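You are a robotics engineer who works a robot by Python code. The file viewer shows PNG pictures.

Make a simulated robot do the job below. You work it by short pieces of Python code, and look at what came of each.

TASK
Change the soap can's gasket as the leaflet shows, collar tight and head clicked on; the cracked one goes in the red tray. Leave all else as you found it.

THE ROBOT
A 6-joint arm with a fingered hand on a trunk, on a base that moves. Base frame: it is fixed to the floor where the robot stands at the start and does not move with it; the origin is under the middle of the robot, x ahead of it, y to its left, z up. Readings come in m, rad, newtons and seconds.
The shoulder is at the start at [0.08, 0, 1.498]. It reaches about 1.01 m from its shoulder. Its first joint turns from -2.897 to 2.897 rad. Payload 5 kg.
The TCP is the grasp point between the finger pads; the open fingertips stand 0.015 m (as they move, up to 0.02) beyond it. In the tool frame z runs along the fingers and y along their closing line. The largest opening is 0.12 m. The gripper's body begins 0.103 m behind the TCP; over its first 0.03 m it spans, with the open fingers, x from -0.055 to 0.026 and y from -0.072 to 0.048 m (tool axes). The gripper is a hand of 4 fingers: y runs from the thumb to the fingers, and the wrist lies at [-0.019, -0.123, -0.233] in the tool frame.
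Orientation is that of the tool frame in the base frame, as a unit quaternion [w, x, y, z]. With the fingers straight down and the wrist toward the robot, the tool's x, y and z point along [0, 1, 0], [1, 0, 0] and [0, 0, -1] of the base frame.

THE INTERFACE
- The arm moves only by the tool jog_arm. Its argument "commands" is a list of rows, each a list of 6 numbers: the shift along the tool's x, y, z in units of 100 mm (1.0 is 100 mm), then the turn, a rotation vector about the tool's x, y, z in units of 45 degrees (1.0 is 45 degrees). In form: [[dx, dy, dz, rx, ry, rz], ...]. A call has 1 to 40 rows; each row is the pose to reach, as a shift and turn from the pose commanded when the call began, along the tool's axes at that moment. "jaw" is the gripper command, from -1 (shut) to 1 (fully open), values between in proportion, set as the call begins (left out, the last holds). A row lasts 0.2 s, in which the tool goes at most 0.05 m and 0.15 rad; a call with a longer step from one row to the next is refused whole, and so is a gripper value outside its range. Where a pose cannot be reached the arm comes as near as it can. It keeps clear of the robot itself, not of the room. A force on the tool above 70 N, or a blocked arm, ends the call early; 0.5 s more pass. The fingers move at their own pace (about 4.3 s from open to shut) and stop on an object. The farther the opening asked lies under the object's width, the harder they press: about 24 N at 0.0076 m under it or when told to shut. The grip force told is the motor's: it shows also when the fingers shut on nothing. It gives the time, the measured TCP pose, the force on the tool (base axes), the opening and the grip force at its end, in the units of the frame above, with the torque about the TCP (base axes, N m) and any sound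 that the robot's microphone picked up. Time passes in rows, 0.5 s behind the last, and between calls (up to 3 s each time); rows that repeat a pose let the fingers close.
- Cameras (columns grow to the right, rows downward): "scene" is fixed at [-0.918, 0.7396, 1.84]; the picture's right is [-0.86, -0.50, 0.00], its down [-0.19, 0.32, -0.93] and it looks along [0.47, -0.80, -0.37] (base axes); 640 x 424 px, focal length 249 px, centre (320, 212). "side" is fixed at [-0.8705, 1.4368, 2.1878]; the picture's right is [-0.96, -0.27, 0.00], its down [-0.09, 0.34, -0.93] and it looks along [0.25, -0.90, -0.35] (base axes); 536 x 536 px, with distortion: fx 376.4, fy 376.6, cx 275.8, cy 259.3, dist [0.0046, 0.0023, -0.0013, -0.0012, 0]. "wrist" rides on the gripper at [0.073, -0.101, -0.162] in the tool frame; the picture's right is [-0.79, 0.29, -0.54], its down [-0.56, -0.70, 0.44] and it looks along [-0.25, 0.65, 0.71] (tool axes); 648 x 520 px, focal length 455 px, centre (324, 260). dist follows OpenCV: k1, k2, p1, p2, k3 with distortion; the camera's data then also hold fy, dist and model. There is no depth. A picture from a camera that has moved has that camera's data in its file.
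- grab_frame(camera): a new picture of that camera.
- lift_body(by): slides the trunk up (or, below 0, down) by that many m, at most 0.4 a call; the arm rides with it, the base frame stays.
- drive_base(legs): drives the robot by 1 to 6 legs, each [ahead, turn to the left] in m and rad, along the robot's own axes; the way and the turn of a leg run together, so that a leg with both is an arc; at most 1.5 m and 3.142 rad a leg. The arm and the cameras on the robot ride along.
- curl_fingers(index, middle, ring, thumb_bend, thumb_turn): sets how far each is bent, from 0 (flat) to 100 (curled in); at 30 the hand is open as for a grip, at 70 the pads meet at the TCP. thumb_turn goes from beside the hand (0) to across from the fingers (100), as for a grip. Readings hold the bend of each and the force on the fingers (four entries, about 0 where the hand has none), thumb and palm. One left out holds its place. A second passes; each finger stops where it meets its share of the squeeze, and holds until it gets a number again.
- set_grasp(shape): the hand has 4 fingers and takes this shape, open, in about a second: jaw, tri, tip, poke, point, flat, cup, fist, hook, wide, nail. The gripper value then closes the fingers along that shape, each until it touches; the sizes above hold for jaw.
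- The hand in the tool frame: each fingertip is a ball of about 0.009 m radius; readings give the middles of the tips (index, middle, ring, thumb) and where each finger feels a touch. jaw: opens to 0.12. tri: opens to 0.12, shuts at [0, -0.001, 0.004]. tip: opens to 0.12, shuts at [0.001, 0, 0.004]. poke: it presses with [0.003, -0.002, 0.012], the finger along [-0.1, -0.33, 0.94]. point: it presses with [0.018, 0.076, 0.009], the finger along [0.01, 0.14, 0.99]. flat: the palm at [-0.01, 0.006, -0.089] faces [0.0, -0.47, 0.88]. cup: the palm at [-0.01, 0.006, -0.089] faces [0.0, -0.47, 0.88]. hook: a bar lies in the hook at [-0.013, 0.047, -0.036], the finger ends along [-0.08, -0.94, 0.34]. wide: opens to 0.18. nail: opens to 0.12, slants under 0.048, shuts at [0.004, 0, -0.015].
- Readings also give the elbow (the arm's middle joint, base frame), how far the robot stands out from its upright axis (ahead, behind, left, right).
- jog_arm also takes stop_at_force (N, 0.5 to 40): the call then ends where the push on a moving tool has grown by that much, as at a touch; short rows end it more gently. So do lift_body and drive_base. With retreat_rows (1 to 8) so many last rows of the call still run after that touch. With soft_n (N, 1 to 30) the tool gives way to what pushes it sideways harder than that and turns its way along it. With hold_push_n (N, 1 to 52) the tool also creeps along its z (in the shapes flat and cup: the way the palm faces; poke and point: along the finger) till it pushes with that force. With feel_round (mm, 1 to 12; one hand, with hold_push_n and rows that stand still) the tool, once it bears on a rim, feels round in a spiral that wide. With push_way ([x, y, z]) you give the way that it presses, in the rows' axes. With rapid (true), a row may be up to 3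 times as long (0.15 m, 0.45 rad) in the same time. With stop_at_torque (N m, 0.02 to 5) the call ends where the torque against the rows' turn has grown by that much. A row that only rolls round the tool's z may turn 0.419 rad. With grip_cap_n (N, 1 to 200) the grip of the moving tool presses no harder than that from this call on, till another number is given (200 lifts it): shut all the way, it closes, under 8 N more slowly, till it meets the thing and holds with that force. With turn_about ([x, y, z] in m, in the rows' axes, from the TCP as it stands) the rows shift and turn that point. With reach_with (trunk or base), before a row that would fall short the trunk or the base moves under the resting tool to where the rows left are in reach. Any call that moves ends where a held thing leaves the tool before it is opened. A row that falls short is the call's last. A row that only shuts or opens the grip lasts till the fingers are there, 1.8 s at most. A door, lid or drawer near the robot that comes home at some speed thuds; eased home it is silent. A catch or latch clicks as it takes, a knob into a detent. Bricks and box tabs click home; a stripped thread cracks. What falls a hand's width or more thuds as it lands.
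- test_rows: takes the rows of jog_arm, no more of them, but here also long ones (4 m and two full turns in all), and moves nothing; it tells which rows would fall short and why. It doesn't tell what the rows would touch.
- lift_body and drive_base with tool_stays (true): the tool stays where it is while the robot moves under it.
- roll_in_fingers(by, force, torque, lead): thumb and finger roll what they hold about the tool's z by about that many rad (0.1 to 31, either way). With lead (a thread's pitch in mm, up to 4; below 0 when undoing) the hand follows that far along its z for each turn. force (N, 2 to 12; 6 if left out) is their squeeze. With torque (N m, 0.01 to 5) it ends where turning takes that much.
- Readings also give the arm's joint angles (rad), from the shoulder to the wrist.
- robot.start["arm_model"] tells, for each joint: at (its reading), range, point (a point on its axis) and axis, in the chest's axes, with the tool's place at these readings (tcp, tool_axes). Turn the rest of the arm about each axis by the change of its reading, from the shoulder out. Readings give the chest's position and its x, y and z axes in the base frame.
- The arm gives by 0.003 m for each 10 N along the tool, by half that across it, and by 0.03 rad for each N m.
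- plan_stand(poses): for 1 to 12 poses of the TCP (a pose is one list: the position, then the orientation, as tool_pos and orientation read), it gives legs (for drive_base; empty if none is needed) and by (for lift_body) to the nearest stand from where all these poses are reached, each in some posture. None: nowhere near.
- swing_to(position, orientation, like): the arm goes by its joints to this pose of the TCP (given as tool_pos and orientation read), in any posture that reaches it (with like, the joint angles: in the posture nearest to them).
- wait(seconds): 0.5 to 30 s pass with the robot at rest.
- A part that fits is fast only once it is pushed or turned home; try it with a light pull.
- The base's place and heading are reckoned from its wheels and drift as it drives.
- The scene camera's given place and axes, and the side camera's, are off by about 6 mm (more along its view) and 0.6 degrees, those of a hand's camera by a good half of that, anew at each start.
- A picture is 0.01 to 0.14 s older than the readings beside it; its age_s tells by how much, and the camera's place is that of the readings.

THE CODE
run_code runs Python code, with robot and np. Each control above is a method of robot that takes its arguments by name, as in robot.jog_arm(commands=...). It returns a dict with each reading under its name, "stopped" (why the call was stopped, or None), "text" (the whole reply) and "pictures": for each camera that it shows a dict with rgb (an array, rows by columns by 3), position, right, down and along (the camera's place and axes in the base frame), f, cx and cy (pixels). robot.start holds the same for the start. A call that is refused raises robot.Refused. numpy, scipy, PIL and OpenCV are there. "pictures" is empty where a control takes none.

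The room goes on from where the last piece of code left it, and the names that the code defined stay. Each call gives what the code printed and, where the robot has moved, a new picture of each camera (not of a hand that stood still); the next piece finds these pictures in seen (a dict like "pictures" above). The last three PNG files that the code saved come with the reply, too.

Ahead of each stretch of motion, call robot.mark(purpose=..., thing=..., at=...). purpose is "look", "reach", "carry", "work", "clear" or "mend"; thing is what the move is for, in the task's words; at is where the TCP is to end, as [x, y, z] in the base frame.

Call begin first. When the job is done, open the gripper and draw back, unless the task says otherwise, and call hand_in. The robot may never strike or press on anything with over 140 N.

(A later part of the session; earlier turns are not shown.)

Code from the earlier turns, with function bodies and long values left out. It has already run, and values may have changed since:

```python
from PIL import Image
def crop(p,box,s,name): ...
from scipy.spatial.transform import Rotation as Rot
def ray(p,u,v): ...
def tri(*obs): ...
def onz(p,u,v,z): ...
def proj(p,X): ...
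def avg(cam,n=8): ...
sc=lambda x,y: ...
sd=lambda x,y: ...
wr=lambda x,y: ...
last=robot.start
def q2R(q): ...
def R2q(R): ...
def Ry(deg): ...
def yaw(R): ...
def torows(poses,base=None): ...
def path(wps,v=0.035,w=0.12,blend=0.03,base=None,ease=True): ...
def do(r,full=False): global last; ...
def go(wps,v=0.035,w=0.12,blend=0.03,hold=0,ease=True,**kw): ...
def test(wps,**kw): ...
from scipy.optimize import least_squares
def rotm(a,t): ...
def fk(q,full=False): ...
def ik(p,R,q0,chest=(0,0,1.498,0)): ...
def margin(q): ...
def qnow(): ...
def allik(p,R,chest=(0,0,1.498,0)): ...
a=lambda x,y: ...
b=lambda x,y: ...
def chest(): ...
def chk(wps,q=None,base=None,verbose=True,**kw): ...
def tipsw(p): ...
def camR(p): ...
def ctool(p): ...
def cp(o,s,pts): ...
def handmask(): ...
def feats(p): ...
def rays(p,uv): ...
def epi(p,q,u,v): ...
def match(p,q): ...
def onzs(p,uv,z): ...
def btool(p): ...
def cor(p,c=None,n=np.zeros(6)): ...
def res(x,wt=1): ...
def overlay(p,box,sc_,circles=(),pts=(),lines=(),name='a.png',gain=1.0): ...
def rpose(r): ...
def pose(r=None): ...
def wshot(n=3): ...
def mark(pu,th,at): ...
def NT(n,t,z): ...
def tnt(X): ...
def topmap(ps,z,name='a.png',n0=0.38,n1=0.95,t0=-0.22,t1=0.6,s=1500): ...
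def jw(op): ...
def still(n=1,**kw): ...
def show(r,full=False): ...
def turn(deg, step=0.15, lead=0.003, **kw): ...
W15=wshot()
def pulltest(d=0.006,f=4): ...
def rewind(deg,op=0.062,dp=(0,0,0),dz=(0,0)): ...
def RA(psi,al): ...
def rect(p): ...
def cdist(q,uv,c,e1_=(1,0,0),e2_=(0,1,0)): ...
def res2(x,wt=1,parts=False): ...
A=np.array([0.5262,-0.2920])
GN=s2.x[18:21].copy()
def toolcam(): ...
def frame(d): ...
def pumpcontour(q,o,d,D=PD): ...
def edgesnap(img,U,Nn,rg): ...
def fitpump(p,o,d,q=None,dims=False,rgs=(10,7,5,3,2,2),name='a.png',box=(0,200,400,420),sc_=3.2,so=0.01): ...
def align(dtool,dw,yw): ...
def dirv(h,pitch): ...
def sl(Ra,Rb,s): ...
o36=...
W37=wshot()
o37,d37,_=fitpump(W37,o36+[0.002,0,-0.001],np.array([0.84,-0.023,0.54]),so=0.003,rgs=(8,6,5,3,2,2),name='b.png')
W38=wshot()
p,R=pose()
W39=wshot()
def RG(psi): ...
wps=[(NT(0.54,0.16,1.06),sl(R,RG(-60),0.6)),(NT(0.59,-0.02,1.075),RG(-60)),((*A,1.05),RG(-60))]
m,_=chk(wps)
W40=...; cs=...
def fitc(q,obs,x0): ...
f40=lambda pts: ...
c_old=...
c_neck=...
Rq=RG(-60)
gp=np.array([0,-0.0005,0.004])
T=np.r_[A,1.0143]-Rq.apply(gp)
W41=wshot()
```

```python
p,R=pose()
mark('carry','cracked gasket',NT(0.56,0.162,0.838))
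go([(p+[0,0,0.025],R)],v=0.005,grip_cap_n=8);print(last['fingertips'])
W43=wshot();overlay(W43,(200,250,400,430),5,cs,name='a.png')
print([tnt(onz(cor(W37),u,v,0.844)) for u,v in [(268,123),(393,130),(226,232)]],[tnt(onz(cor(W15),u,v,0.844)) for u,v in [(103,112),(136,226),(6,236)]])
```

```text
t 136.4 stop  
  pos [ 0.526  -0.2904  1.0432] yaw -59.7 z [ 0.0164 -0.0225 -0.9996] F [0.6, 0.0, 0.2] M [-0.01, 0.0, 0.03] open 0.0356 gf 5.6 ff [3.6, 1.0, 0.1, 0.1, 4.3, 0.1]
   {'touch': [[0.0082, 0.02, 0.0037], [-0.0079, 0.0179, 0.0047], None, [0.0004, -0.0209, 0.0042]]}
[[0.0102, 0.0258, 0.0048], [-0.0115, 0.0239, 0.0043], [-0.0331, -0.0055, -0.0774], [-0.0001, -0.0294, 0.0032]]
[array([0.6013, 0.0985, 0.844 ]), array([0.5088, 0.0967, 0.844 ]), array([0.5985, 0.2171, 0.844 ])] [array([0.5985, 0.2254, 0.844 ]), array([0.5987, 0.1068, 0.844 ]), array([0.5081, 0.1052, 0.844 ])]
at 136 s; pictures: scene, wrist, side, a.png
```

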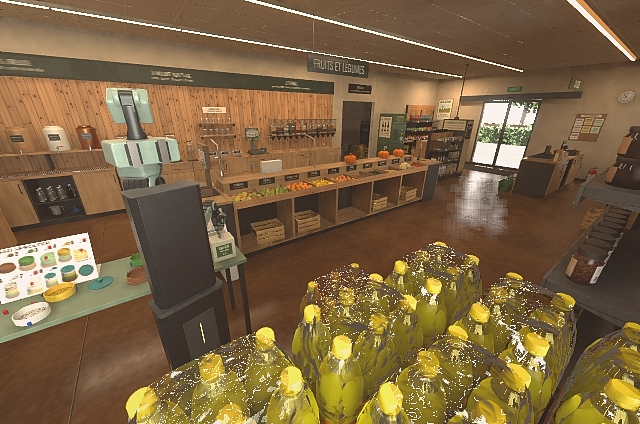

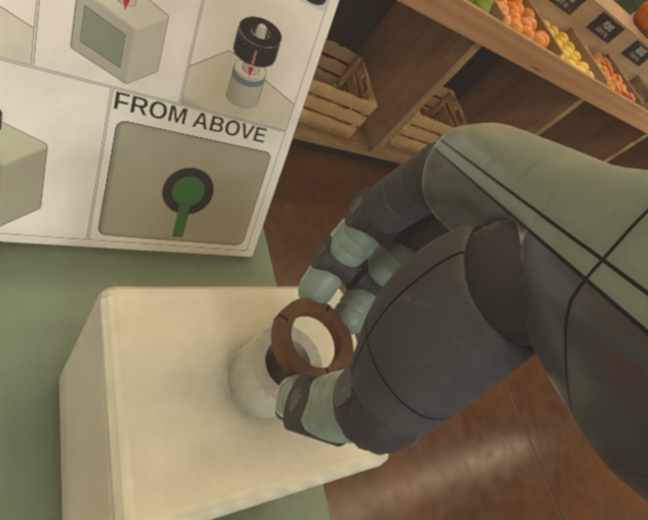

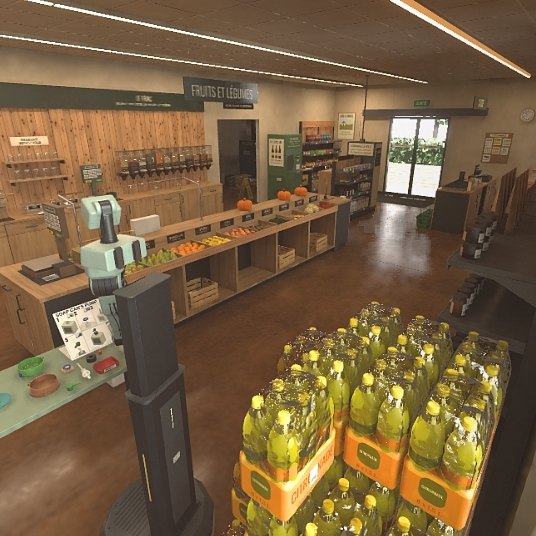

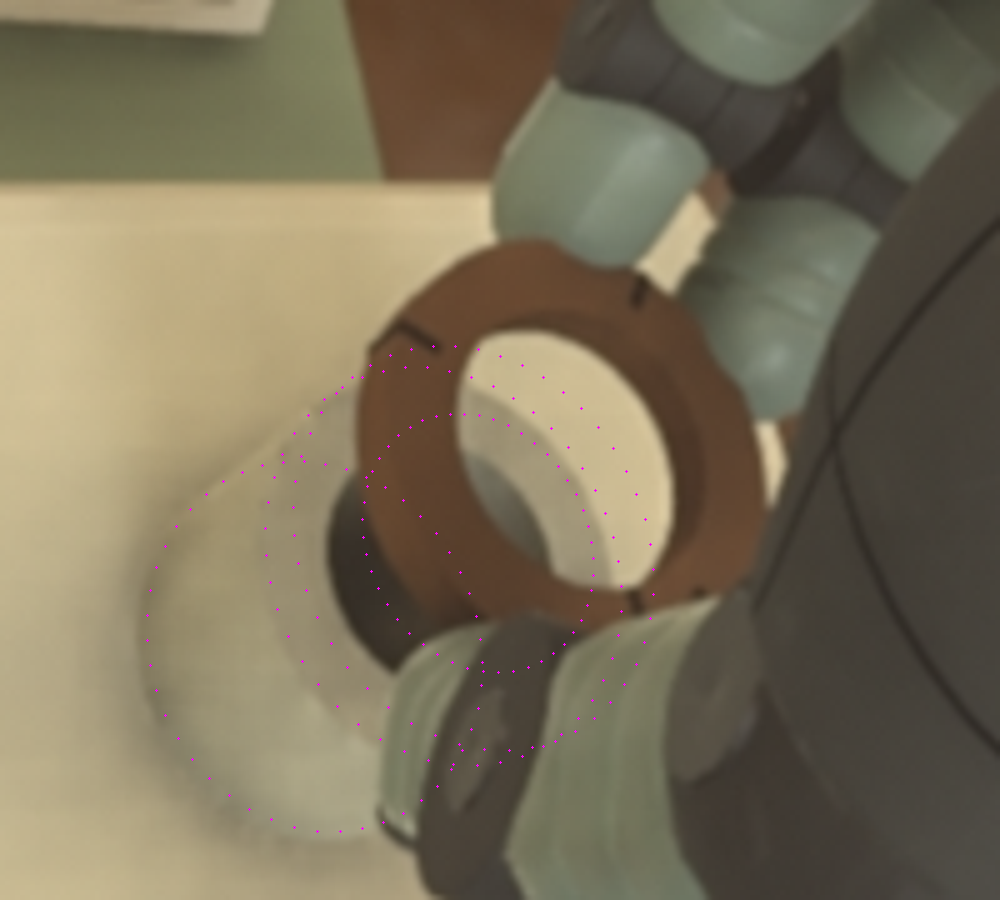

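```python
T=NT(0.554,0.163,0.840)
wps=[(NT(0.565,0.13,1.05),RG(-70)),(T+[0,0,0.12],RG(-75)),(T,RG(-75))]
m,_=chk(wps,v=0.03,blend=0.05)
if m>0.1:
    mark('carry','cracked gasket',T)
    go(wps,v=0.03,blend=0.05)
    W44=wshot();Image.fromarray(W44['rgb']).save('a.png')
    if not last['stopped']:
        mark('clear','cracked gasket',T)
        still(jaw=jw(0.054))
```

```text
rows 16 min margin 0.59 q end [ 0.3859  0.0836  1.3491 -0.546  -0.9827  0.9667]
t 140.1 stop  
  pos [ 0.571  -0.0757  0.841 ] yaw -74.9 z [ 0.0094 -0.025  -0.9996] F [-0.2, -0.6, 3.4] M [0.1, 0.03, 0.01] open 0.0325 gf 7.4 ff [4.8, 1.6, 0.0, 0.1, 9.0, 0.1]
   {'touch': [[0.0086, 0.0189, 0.005], [-0.0069, 0.0186, 0.0037], None, [0.0, -0.0244, 0.0076]]}
t 141.8 stop  
  pos [ 0.5711 -0.0752  0.8412] yaw -75.0 z [ 0.0019 -0.03   -0.9995] F [-0.4, 0.9, 5.5] M [0.23, 0.04, -0.02] open 0.0571 gf 8.0 ff [0.6, 0.3, 0.0, 0.0, 4.6, 0.0]
   {'mean force': [-0.31, 0.21, 2.98], 'touch': [[0.019, 0.0509, -0.0067], None, None, [0.0048, -0.0457, 0.0155]]}
at 142 s; pictures: scene, wrist, side, a.png
```

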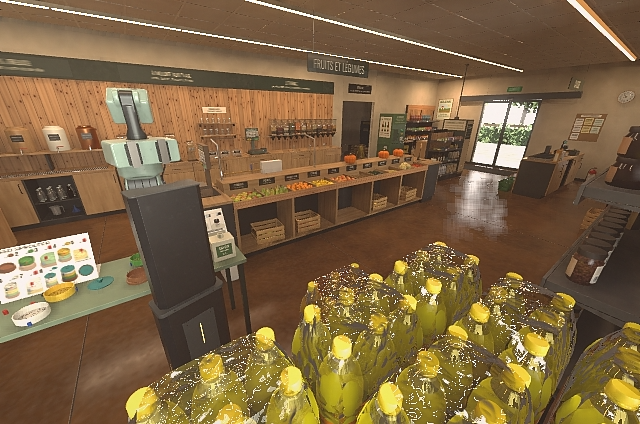

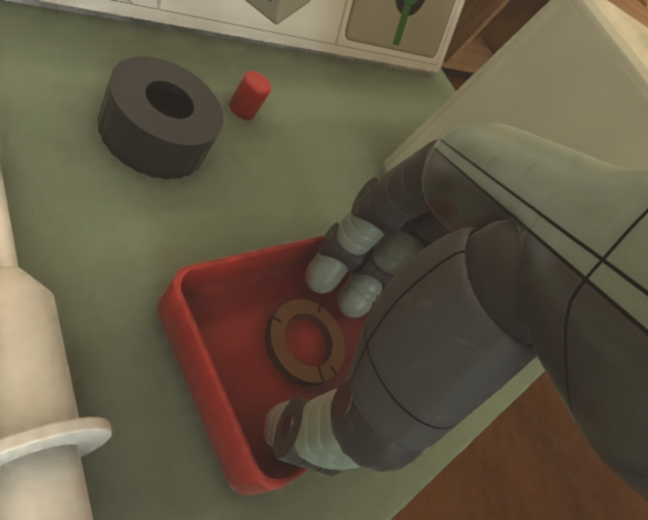

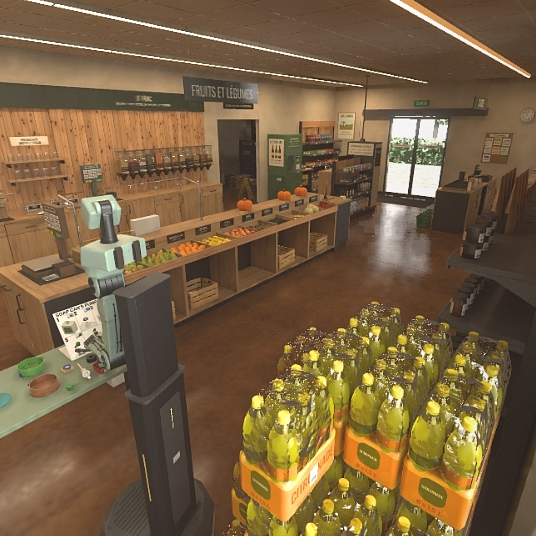

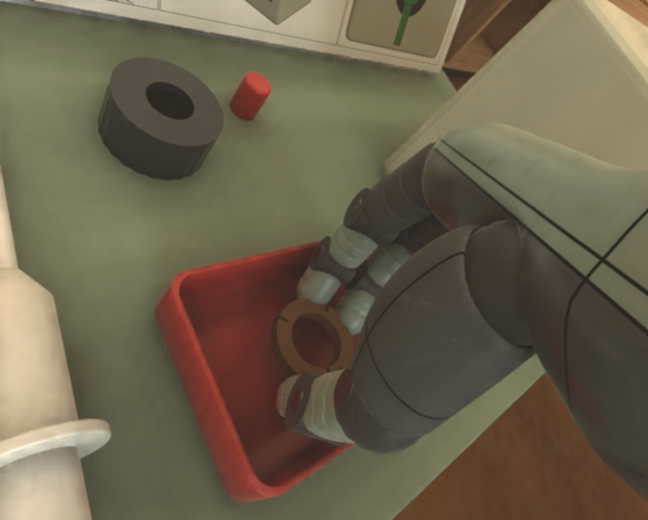

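```python
p,R=pose()
Rq=RG(-26);T=np.r_[GN[:2],GN[2]-0.0025]-Rq.apply(gp)
wps=[(p+[0,0,0.075],R),(T+[-0.02,-0.01,0.085],Rq),(T+[0,0,0.035],Rq)]
m,_=chk(wps,v=0.03,blend=0.03)
if m>0.1:
    mark('reach','new gasket',T)
    go(wps,v=0.03,blend=0.03)
    W45=wshot()
    cg=[(*GN,0.0209),(*GN,0.0134),(*GN[:2],GN[2]-0.006,0.0209)]
    overlay(W45,(180,270,380,450),5,cg,name='a.png')
```

```text
rows 14 min margin 0.85 q end [ 0.2626  0.3824  1.0452 -0.0284 -0.7527  0.0455]
t 142.4 stop stopped in row 2: the held thing left the tool; the commanded pose is now the measured one 
  pos [ 0.5703 -0.0765  0.8474] yaw -75.0 z [ 0.0017 -0.028  -0.9996] F [0.9, -0.2, -0.2] M [0.02, -0.03, 0.03] open 0.0535 gf 0.1 ff [0.0, 0.0, 0.0, 0.0, 0.0, 0.1]
at 142 s; pictures: scene, wrist, side, a.png
```

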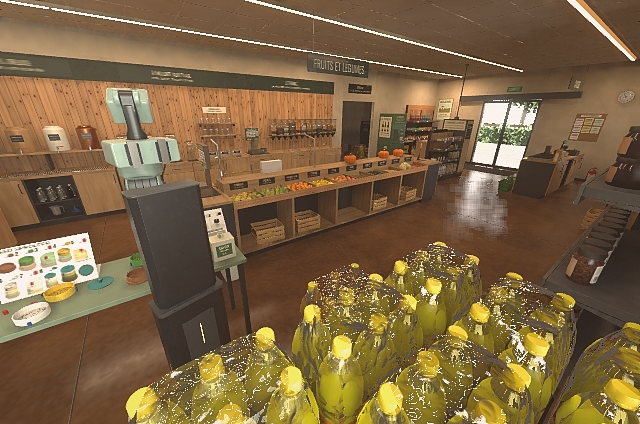

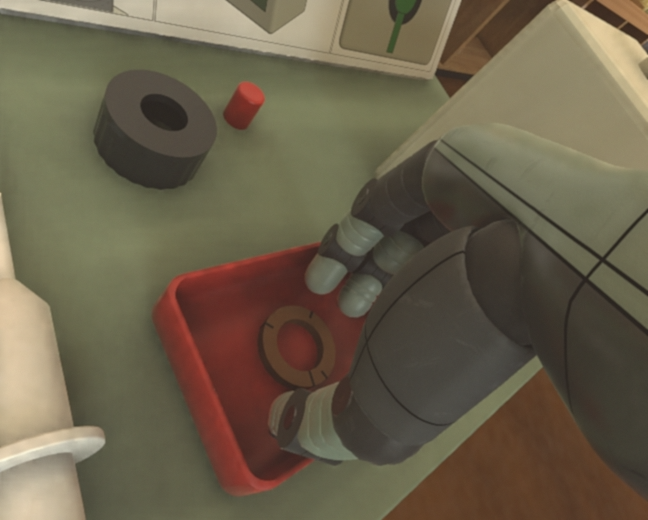

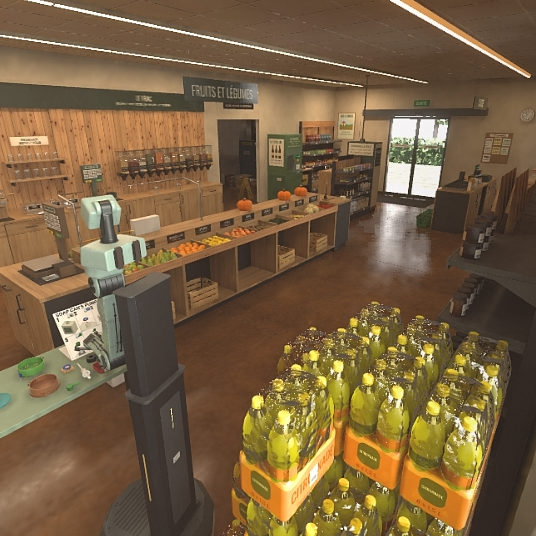

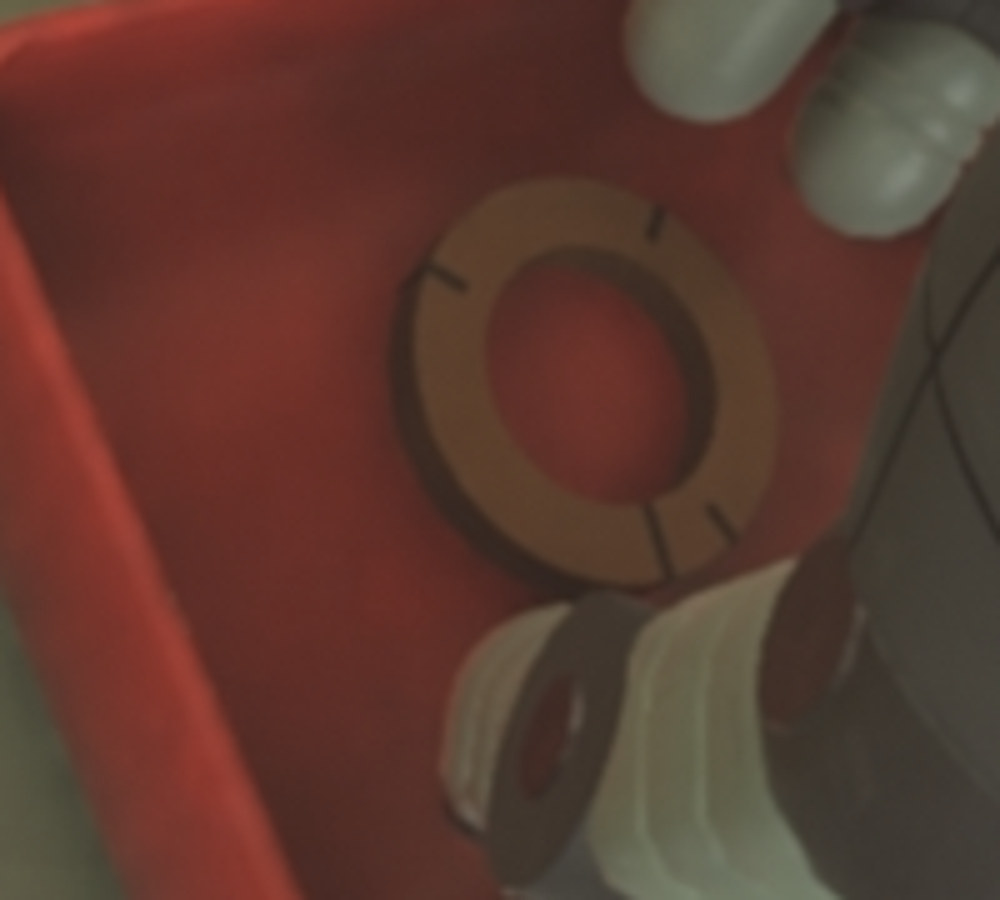

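```python
go(wps,v=0.03,blend=0.03)
W45=wshot()
overlay(W45,(180,270,380,450),5,cg,name='a.png')
```

```text
t 145.7 stop  
  pos [0.772  0.0051 0.8796] yaw -26.2 z [ 0.0267 -0.0164 -0.9995] F [0.1, -0.1, -0.5] M [-0.04, -0.01, 0.0] open 0.0534 gf 0.0 ff [0.0, 0.0, 0.0, 0.1, 0.0, 0.0]
at 146 s; pictures: scene, wrist, side, a.png
```

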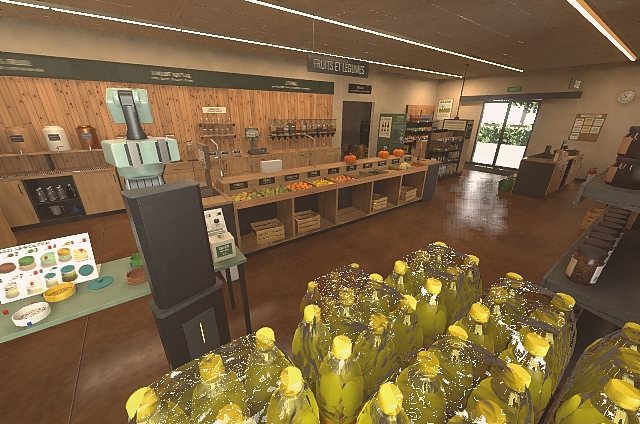

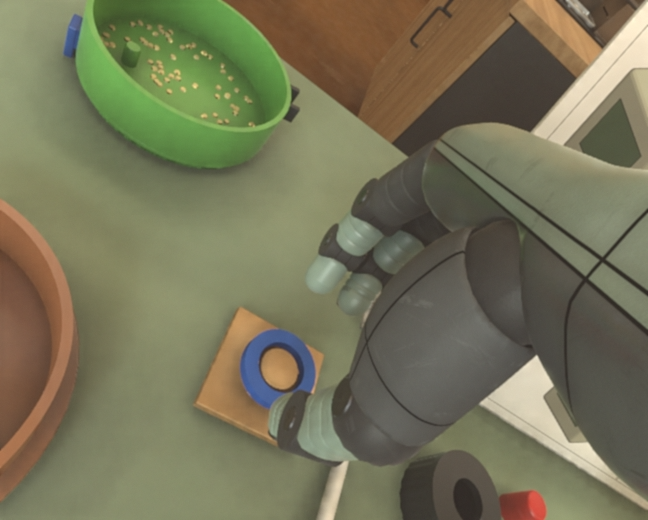

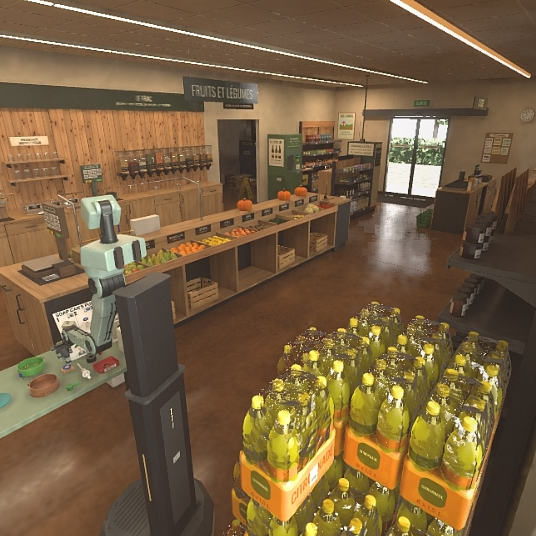

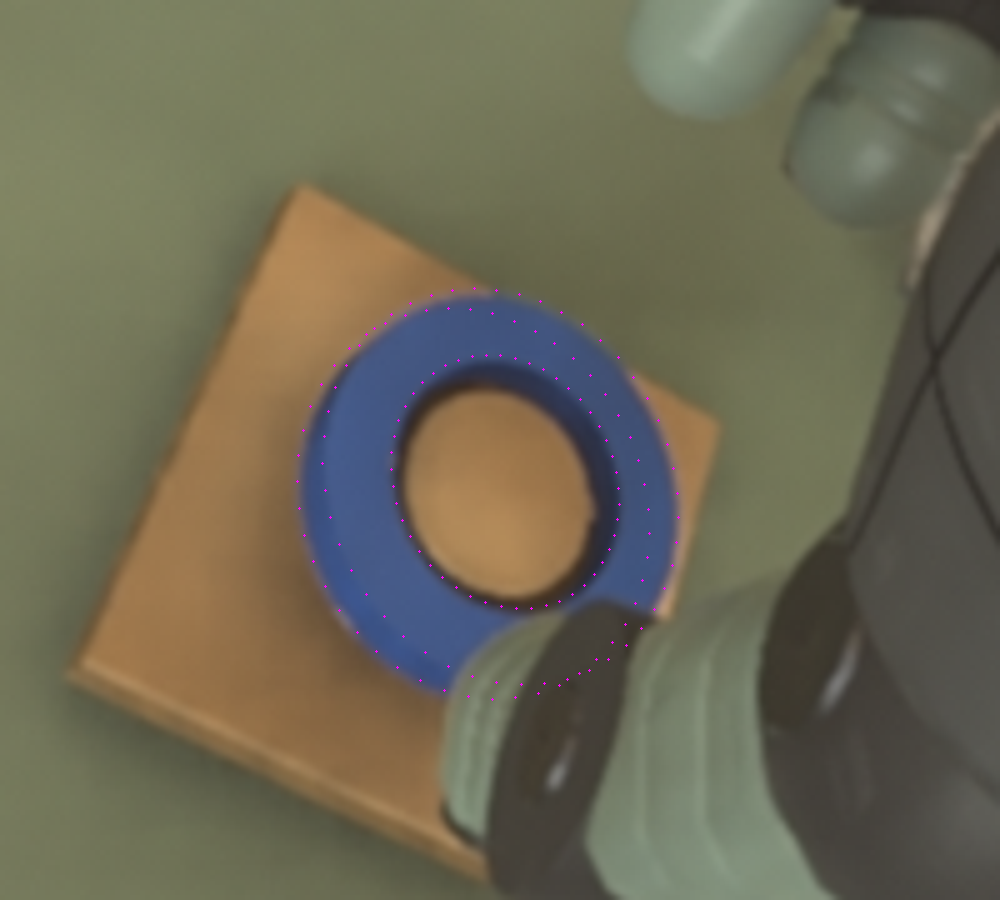

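```python
go([(T+[0,0,0.0003],Rq)],v=0.01)
W46=wshot()
if not last['stopped']:
    still(jaw=-1,grip_cap_n=7);print(last['fingertips'])
    W47=wshot();overlay(W47,(200,250,400,430),5,cg,name='a.png')
```

```text
t 147.2 stop  
  pos [0.7732 0.0052 0.8444] yaw -25.7 z [ 0.0291 -0.0124 -0.9995] F [0.3, -0.2, 0.2] M [-0.01, 0.02, 0.02] open 0.0534 gf 0.1 ff [0.0, 0.1, 0.0, 0.1, 0.0, 0.0]
t 149.1 stop  
  pos [0.773  0.0053 0.8445] yaw -25.7 z [ 0.0291 -0.0124 -0.9995] F [-1.1, -0.7, 0.3] M [-0.02, -0.01, -0.04] open 0.0351 gf 4.2 ff [1.2, 3.1, 0.0, 0.0, 4.2, 0.0]
   {'mean force': [-0.05, -0.02, -0.16], 'touch': [[0.0085, 0.0164, 0.0047], [-0.0098, 0.0178, 0.003], None, [-0.0006, -0.0222, 0.0044]]}
[[0.0111, 0.0231, 0.004], [-0.0115, 0.0253, 0.005], [-0.033, -0.0077, -0.0717], [-0.0002, -0.0302, 0.0027]]
at 149 s; pictures: scene, wrist, side, a.png
```

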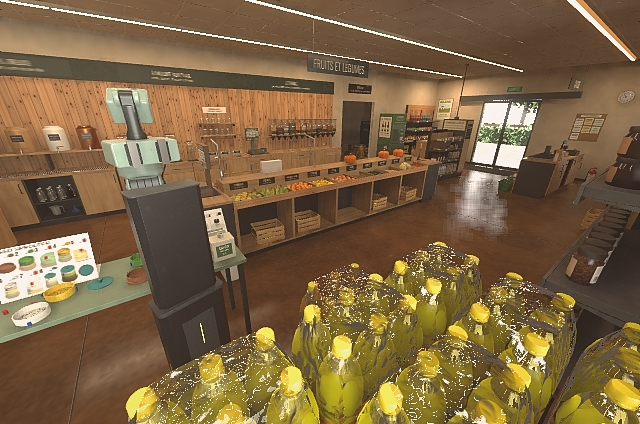

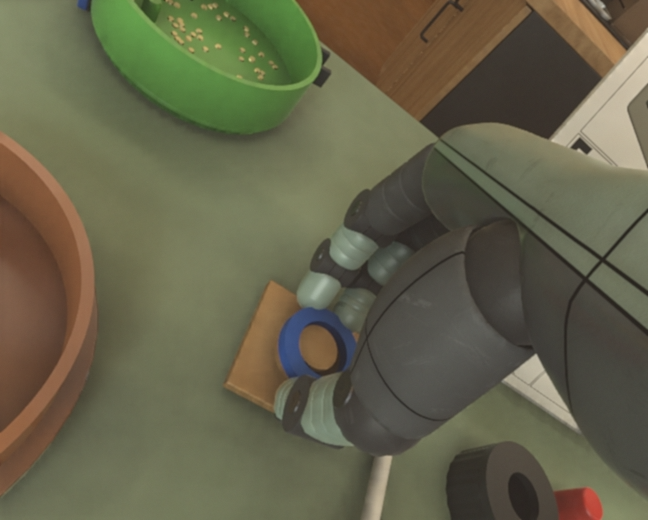

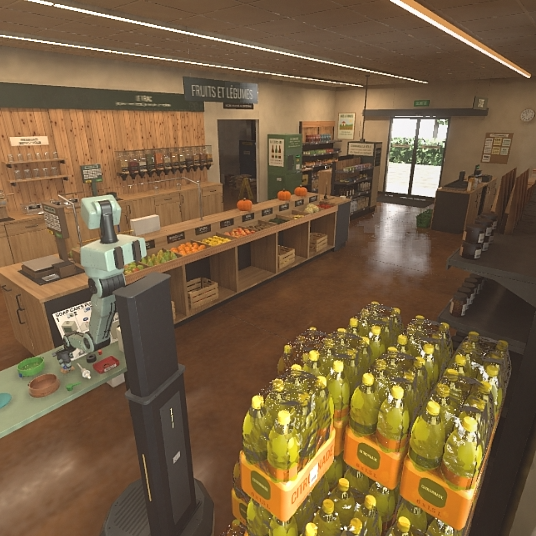

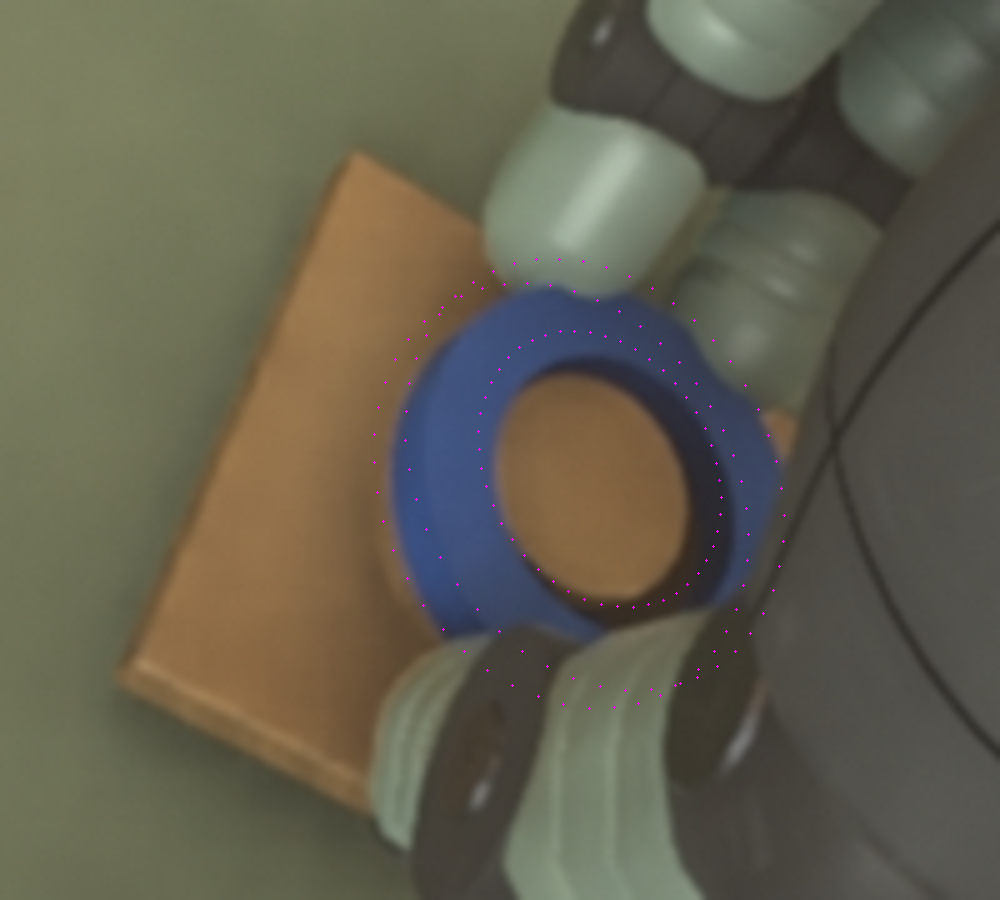

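```python
p,R=pose();gpick=(p,R)
gc=np.array([-0.0022,-0.0022,0.0045])
Rq=Ry(-50)*Ry(-25.7).inv()*R
T=np.r_[A,1.0135]-Rq.apply(gc)
mark('carry','new gasket',T)
go([(p+[0,0,0.022],R)],v=0.006,grip_cap_n=8)
W48=wshot();overlay(W48,(200,250,400,430),4,cg,name='b.png')
wps=[(p+[-0.02,0,0.15],R),(NT(0.64,0.10,1.07),sl(R,Rq,0.6)),(T+[0,0,0.055],Rq),(T+[0,0,0.022],Rq)]
m,_=chk(wps,v=0.03,blend=0.03)
if m>0.1 and not last['stopped'] and last['opening']>0.03:
    go(wps,v=0.03,blend=0.03);print(last['fingertips'])
    W49=wshot();overlay(W49,(200,250,400,430),5,cs,name='a.png')
```

```text
t 150.8 stop  
  pos [0.7737 0.0067 0.8665] yaw -25.7 z [ 0.0291 -0.0124 -0.9995] F [-0.5, -0.5, -0.9] M [0.01, 0.0, -0.01] open 0.0342 gf 7.9 ff [2.5, 4.4, 0.0, 0.0, 6.9, 0.0]
   {'touch': [[0.0083, 0.0161, 0.0041], [-0.0108, 0.0182, 0.0044], None, [-0.001, -0.0212, 0.003]]}
rows 21 min margin 0.66 q end [ 0.9043  0.3933  1.5048  0.1277 -1.2326 -0.1911]
t 155.7 stop  
  pos [ 0.5292 -0.293   1.0413] yaw -50.2 z [ 0.0176 -0.0192 -0.9997] F [-0.1, 0.7, 0.3] M [-0.03, 0.02, 0.01] open 0.0341 gf 7.5 ff [2.4, 4.6, 0.0, 0.0, 7.1, 0.1]
   {'touch': [[0.0093, 0.0161, 0.004], [-0.011, 0.018, 0.0045], None, [-0.0011, -0.0207, 0.0025]]}
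[[0.0108, 0.0221, 0.0039], [-0.0124, 0.0248, 0.0054], [-0.0329, -0.0042, -0.0781], [0.0004, -0.029, 0.0033]]
at 156 s; pictures: scene, wrist, side, b.png, a.png
```

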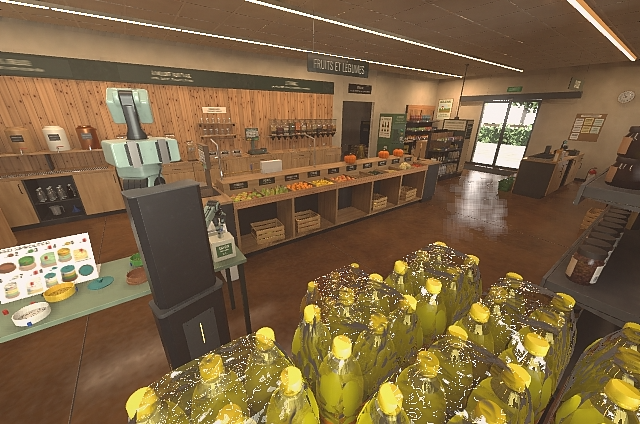

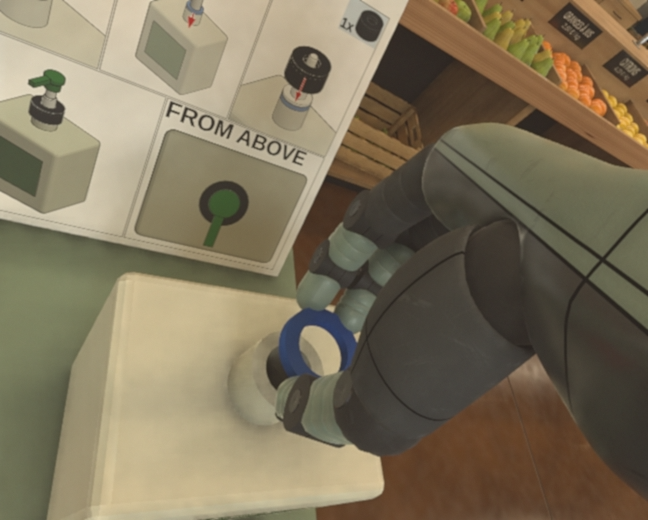

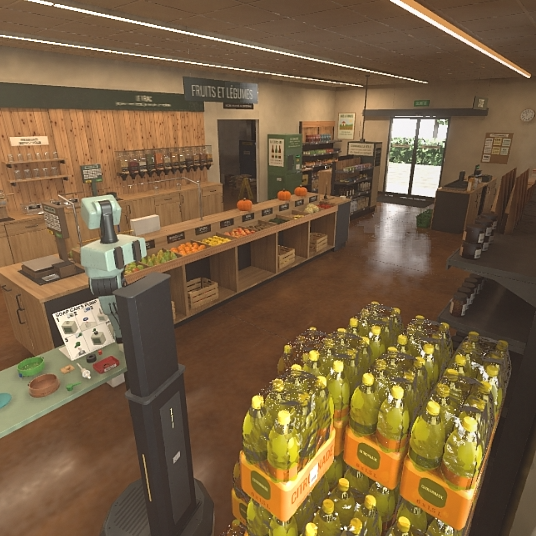

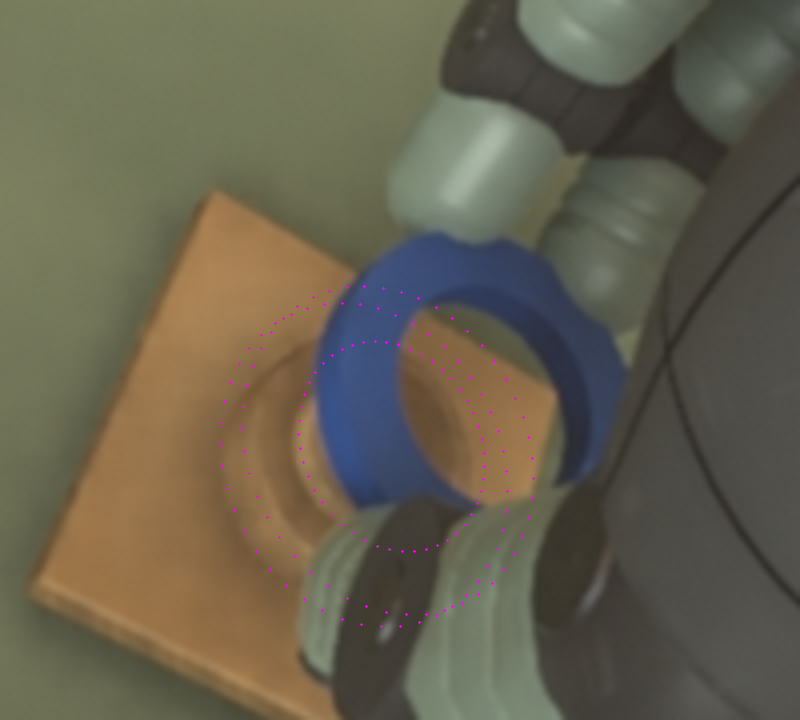

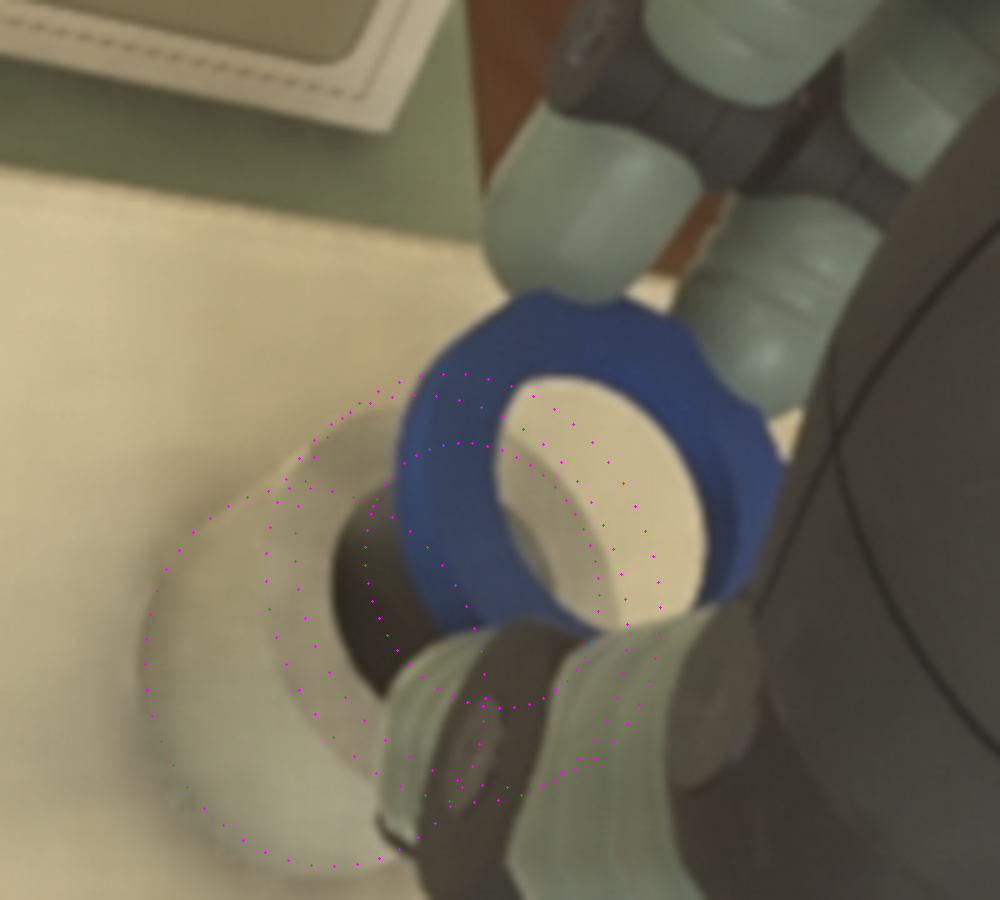

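```python
f5=lambda pts:cp((200,250),5,pts)
q=cor(W49);p,R=btool(W49)
zg=p[2]-0.002
obs_g=[(f5([(530,292),(650,308),(760,412),(783,460)]),zg,0.0209),(f5([(505,410),(495,470),(510,540),(550,600),(595,630),(738,530)]),zg,0.0134),
       (f5([(410,400),(393,470),(402,550),(440,625)]),zg-0.006,0.0209),(f5([(560,376),(620,393),(675,450),(706,540),(695,600)]),zg-0.006,0.0134)]
cgk=fitc(q,obs_g,A);print('gasket',cgk,R.inv().apply(np.r_[cgk[0],zg-0.003]-p))
for zn in (1.008,1.0095,1.011):
    obs_n=[(f5([(385,487),(345,525),(332,580),(345,645),(383,695),(510,510),(550,580)]),zn,0.0136),(f5([(390,410),(330,432),(505,432),(560,480),(600,545),(620,615)]),zn,0.0207)]
    print(zn,fitc(q,obs_n,A))
print(fitc(q,[(f5([(230,505),(165,565),(140,650),(160,765),(230,848),(320,878),(380,868)]),0.981,0.0212)],A))
```

```text
gasket (array([ 0.5261, -0.2939]), np.float64(0.637577651312042)) [-0.0029 -0.0015  0.005 ]
1.008 (array([ 0.5257, -0.2928]), np.float64(0.6035930855940713))
1.0095 (array([ 0.5254, -0.2918]), np.float64(0.6924084826083611))
1.011 (array([ 0.5252, -0.2907]), np.float64(0.8092446821485271))
(array([ 0.5256, -0.2913]), np.float64(0.20257163401926112))
at 156 s; pictures: none, as the robot has not moved
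```

```python
p,R=pose()
dxy=np.array([-0.0006,0.002])
T=p+[*dxy,-0.0235]
mark('carry','new gasket',T)
go([(p+[*dxy,-0.012],R),(T-[0,0,0.002],R)],v=0.0025,blend=0.002,ease=False,stop_at_force=2)
W50=wshot();overlay(W50,(200,250,400,430),5,cs,name='a.png');print(last['fingertips'])
```

```text
t 158.5 stop stopped in row 11: the force on the tool changed by as much as was asked; the commanded pose now lies on the r 
  pos [ 0.5299 -0.2905  1.0195] yaw -50.2 z [ 0.0176 -0.0192 -0.9997] F [-1.1, 0.7, 0.6] M [0.02, 0.02, 0.0] open 0.0342 gf 8.5 ff [2.2, 4.8, 0.1, 0.0, 7.9, 0.0]
   {'touch': [[0.0076, 0.0147, 0.0047], [-0.0108, 0.0186, 0.0041], None, [-0.0024, -0.0221, 0.0037]]}
[[0.0108, 0.0221, 0.0039], [-0.0124, 0.0248, 0.0054], [-0.0329, -0.0042, -0.0781], [-0.0015, -0.0289, 0.0029]]
at 158 s; pictures: scene, wrist, side, a.png
```

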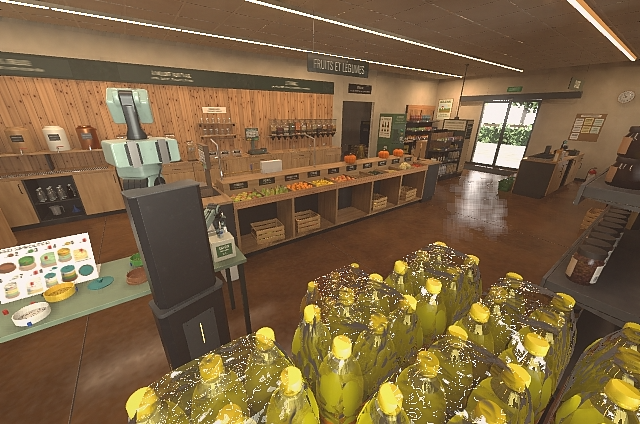

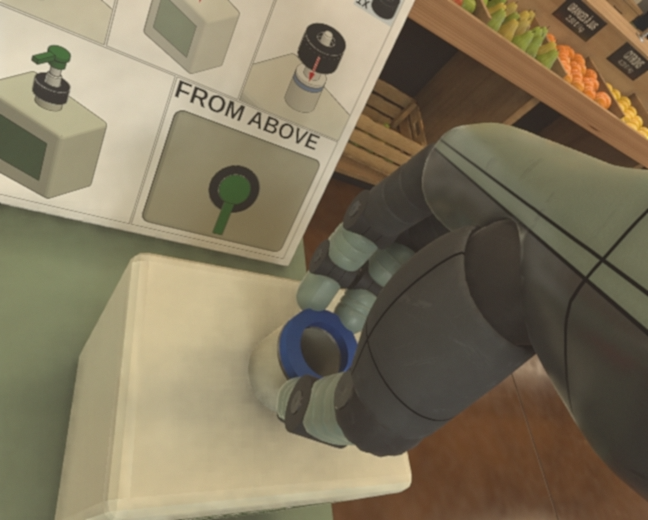

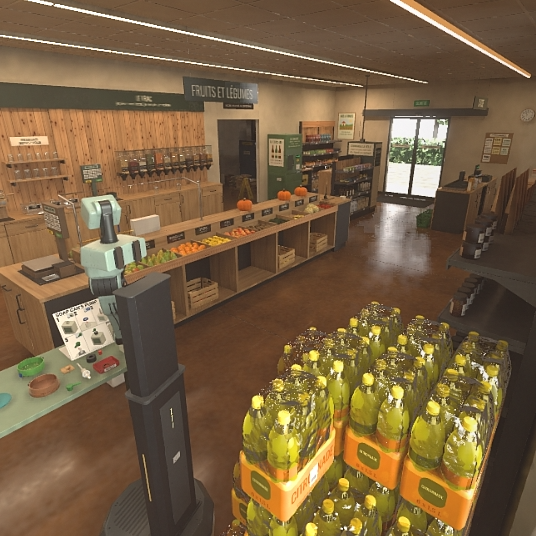

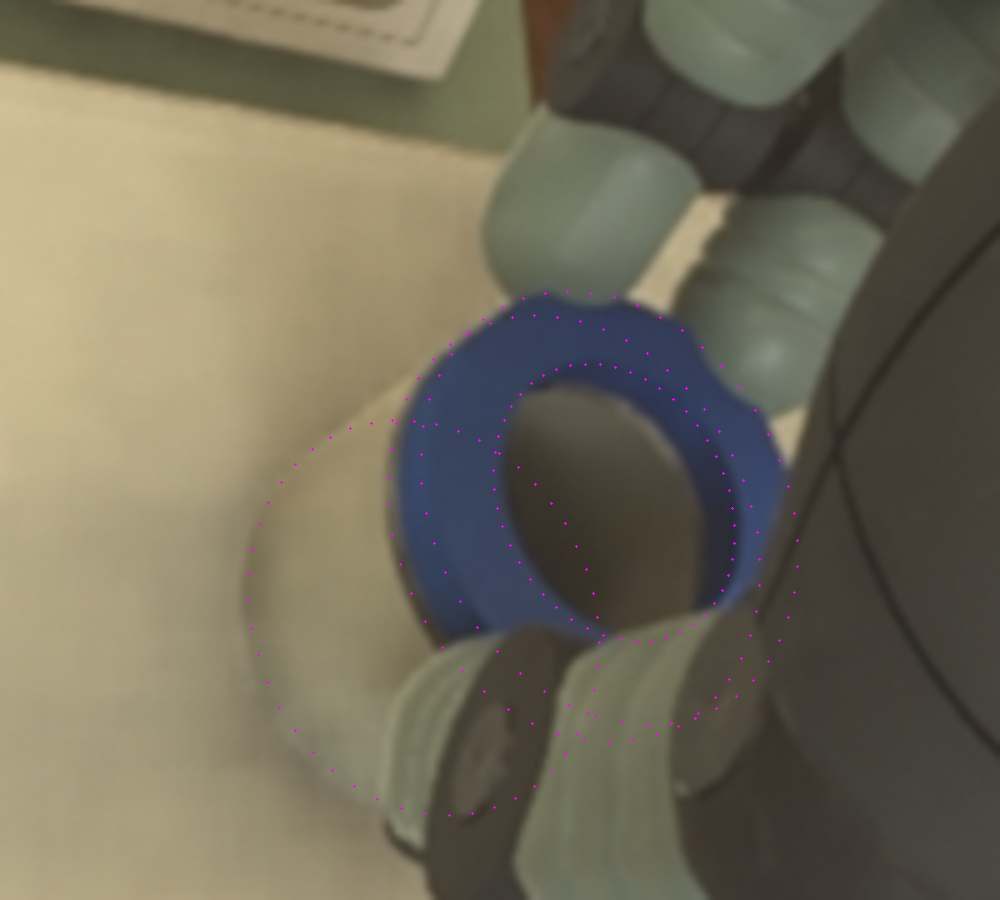

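```python
p,R=pose()
mark('clear','new gasket',p+[0,0,0.05])
still(jaw=jw(0.060))
W51=wshot();overlay(W51,(200,250,400,430),5,cs,name='a.png')
go([(p+[0,0,0.05],R)],v=0.02)
W52=wshot();overlay(W52,(170,280,370,460),5,cs,name='b.png')
```

```text
t 160.0 stop  
  pos [ 0.53   -0.2908  1.0192] yaw -50.1 z [ 0.0176 -0.0191 -0.9997] F [1.6, 0.4, 0.3] M [0.0, 0.0, -0.03] open 0.0596 gf 0.0 ff [0.0, 0.0, 0.0, 0.1, 0.0, 0.1]
   {'mean force': [-0.17, -0.02, 0.21]}
t 161.5 stop  
  pos [ 0.5296 -0.2924  1.0706] yaw -50.2 z [ 0.0183 -0.0211 -0.9996] F [0.2, -0.4, 0.5] M [0.01, 0.02, 0.02] open 0.0593 gf 0.1 ff [0.0, 0.0, 0.0, 0.0, 0.0, 0.0]
at 161 s; pictures: scene, wrist, side, a.png, b.png
```

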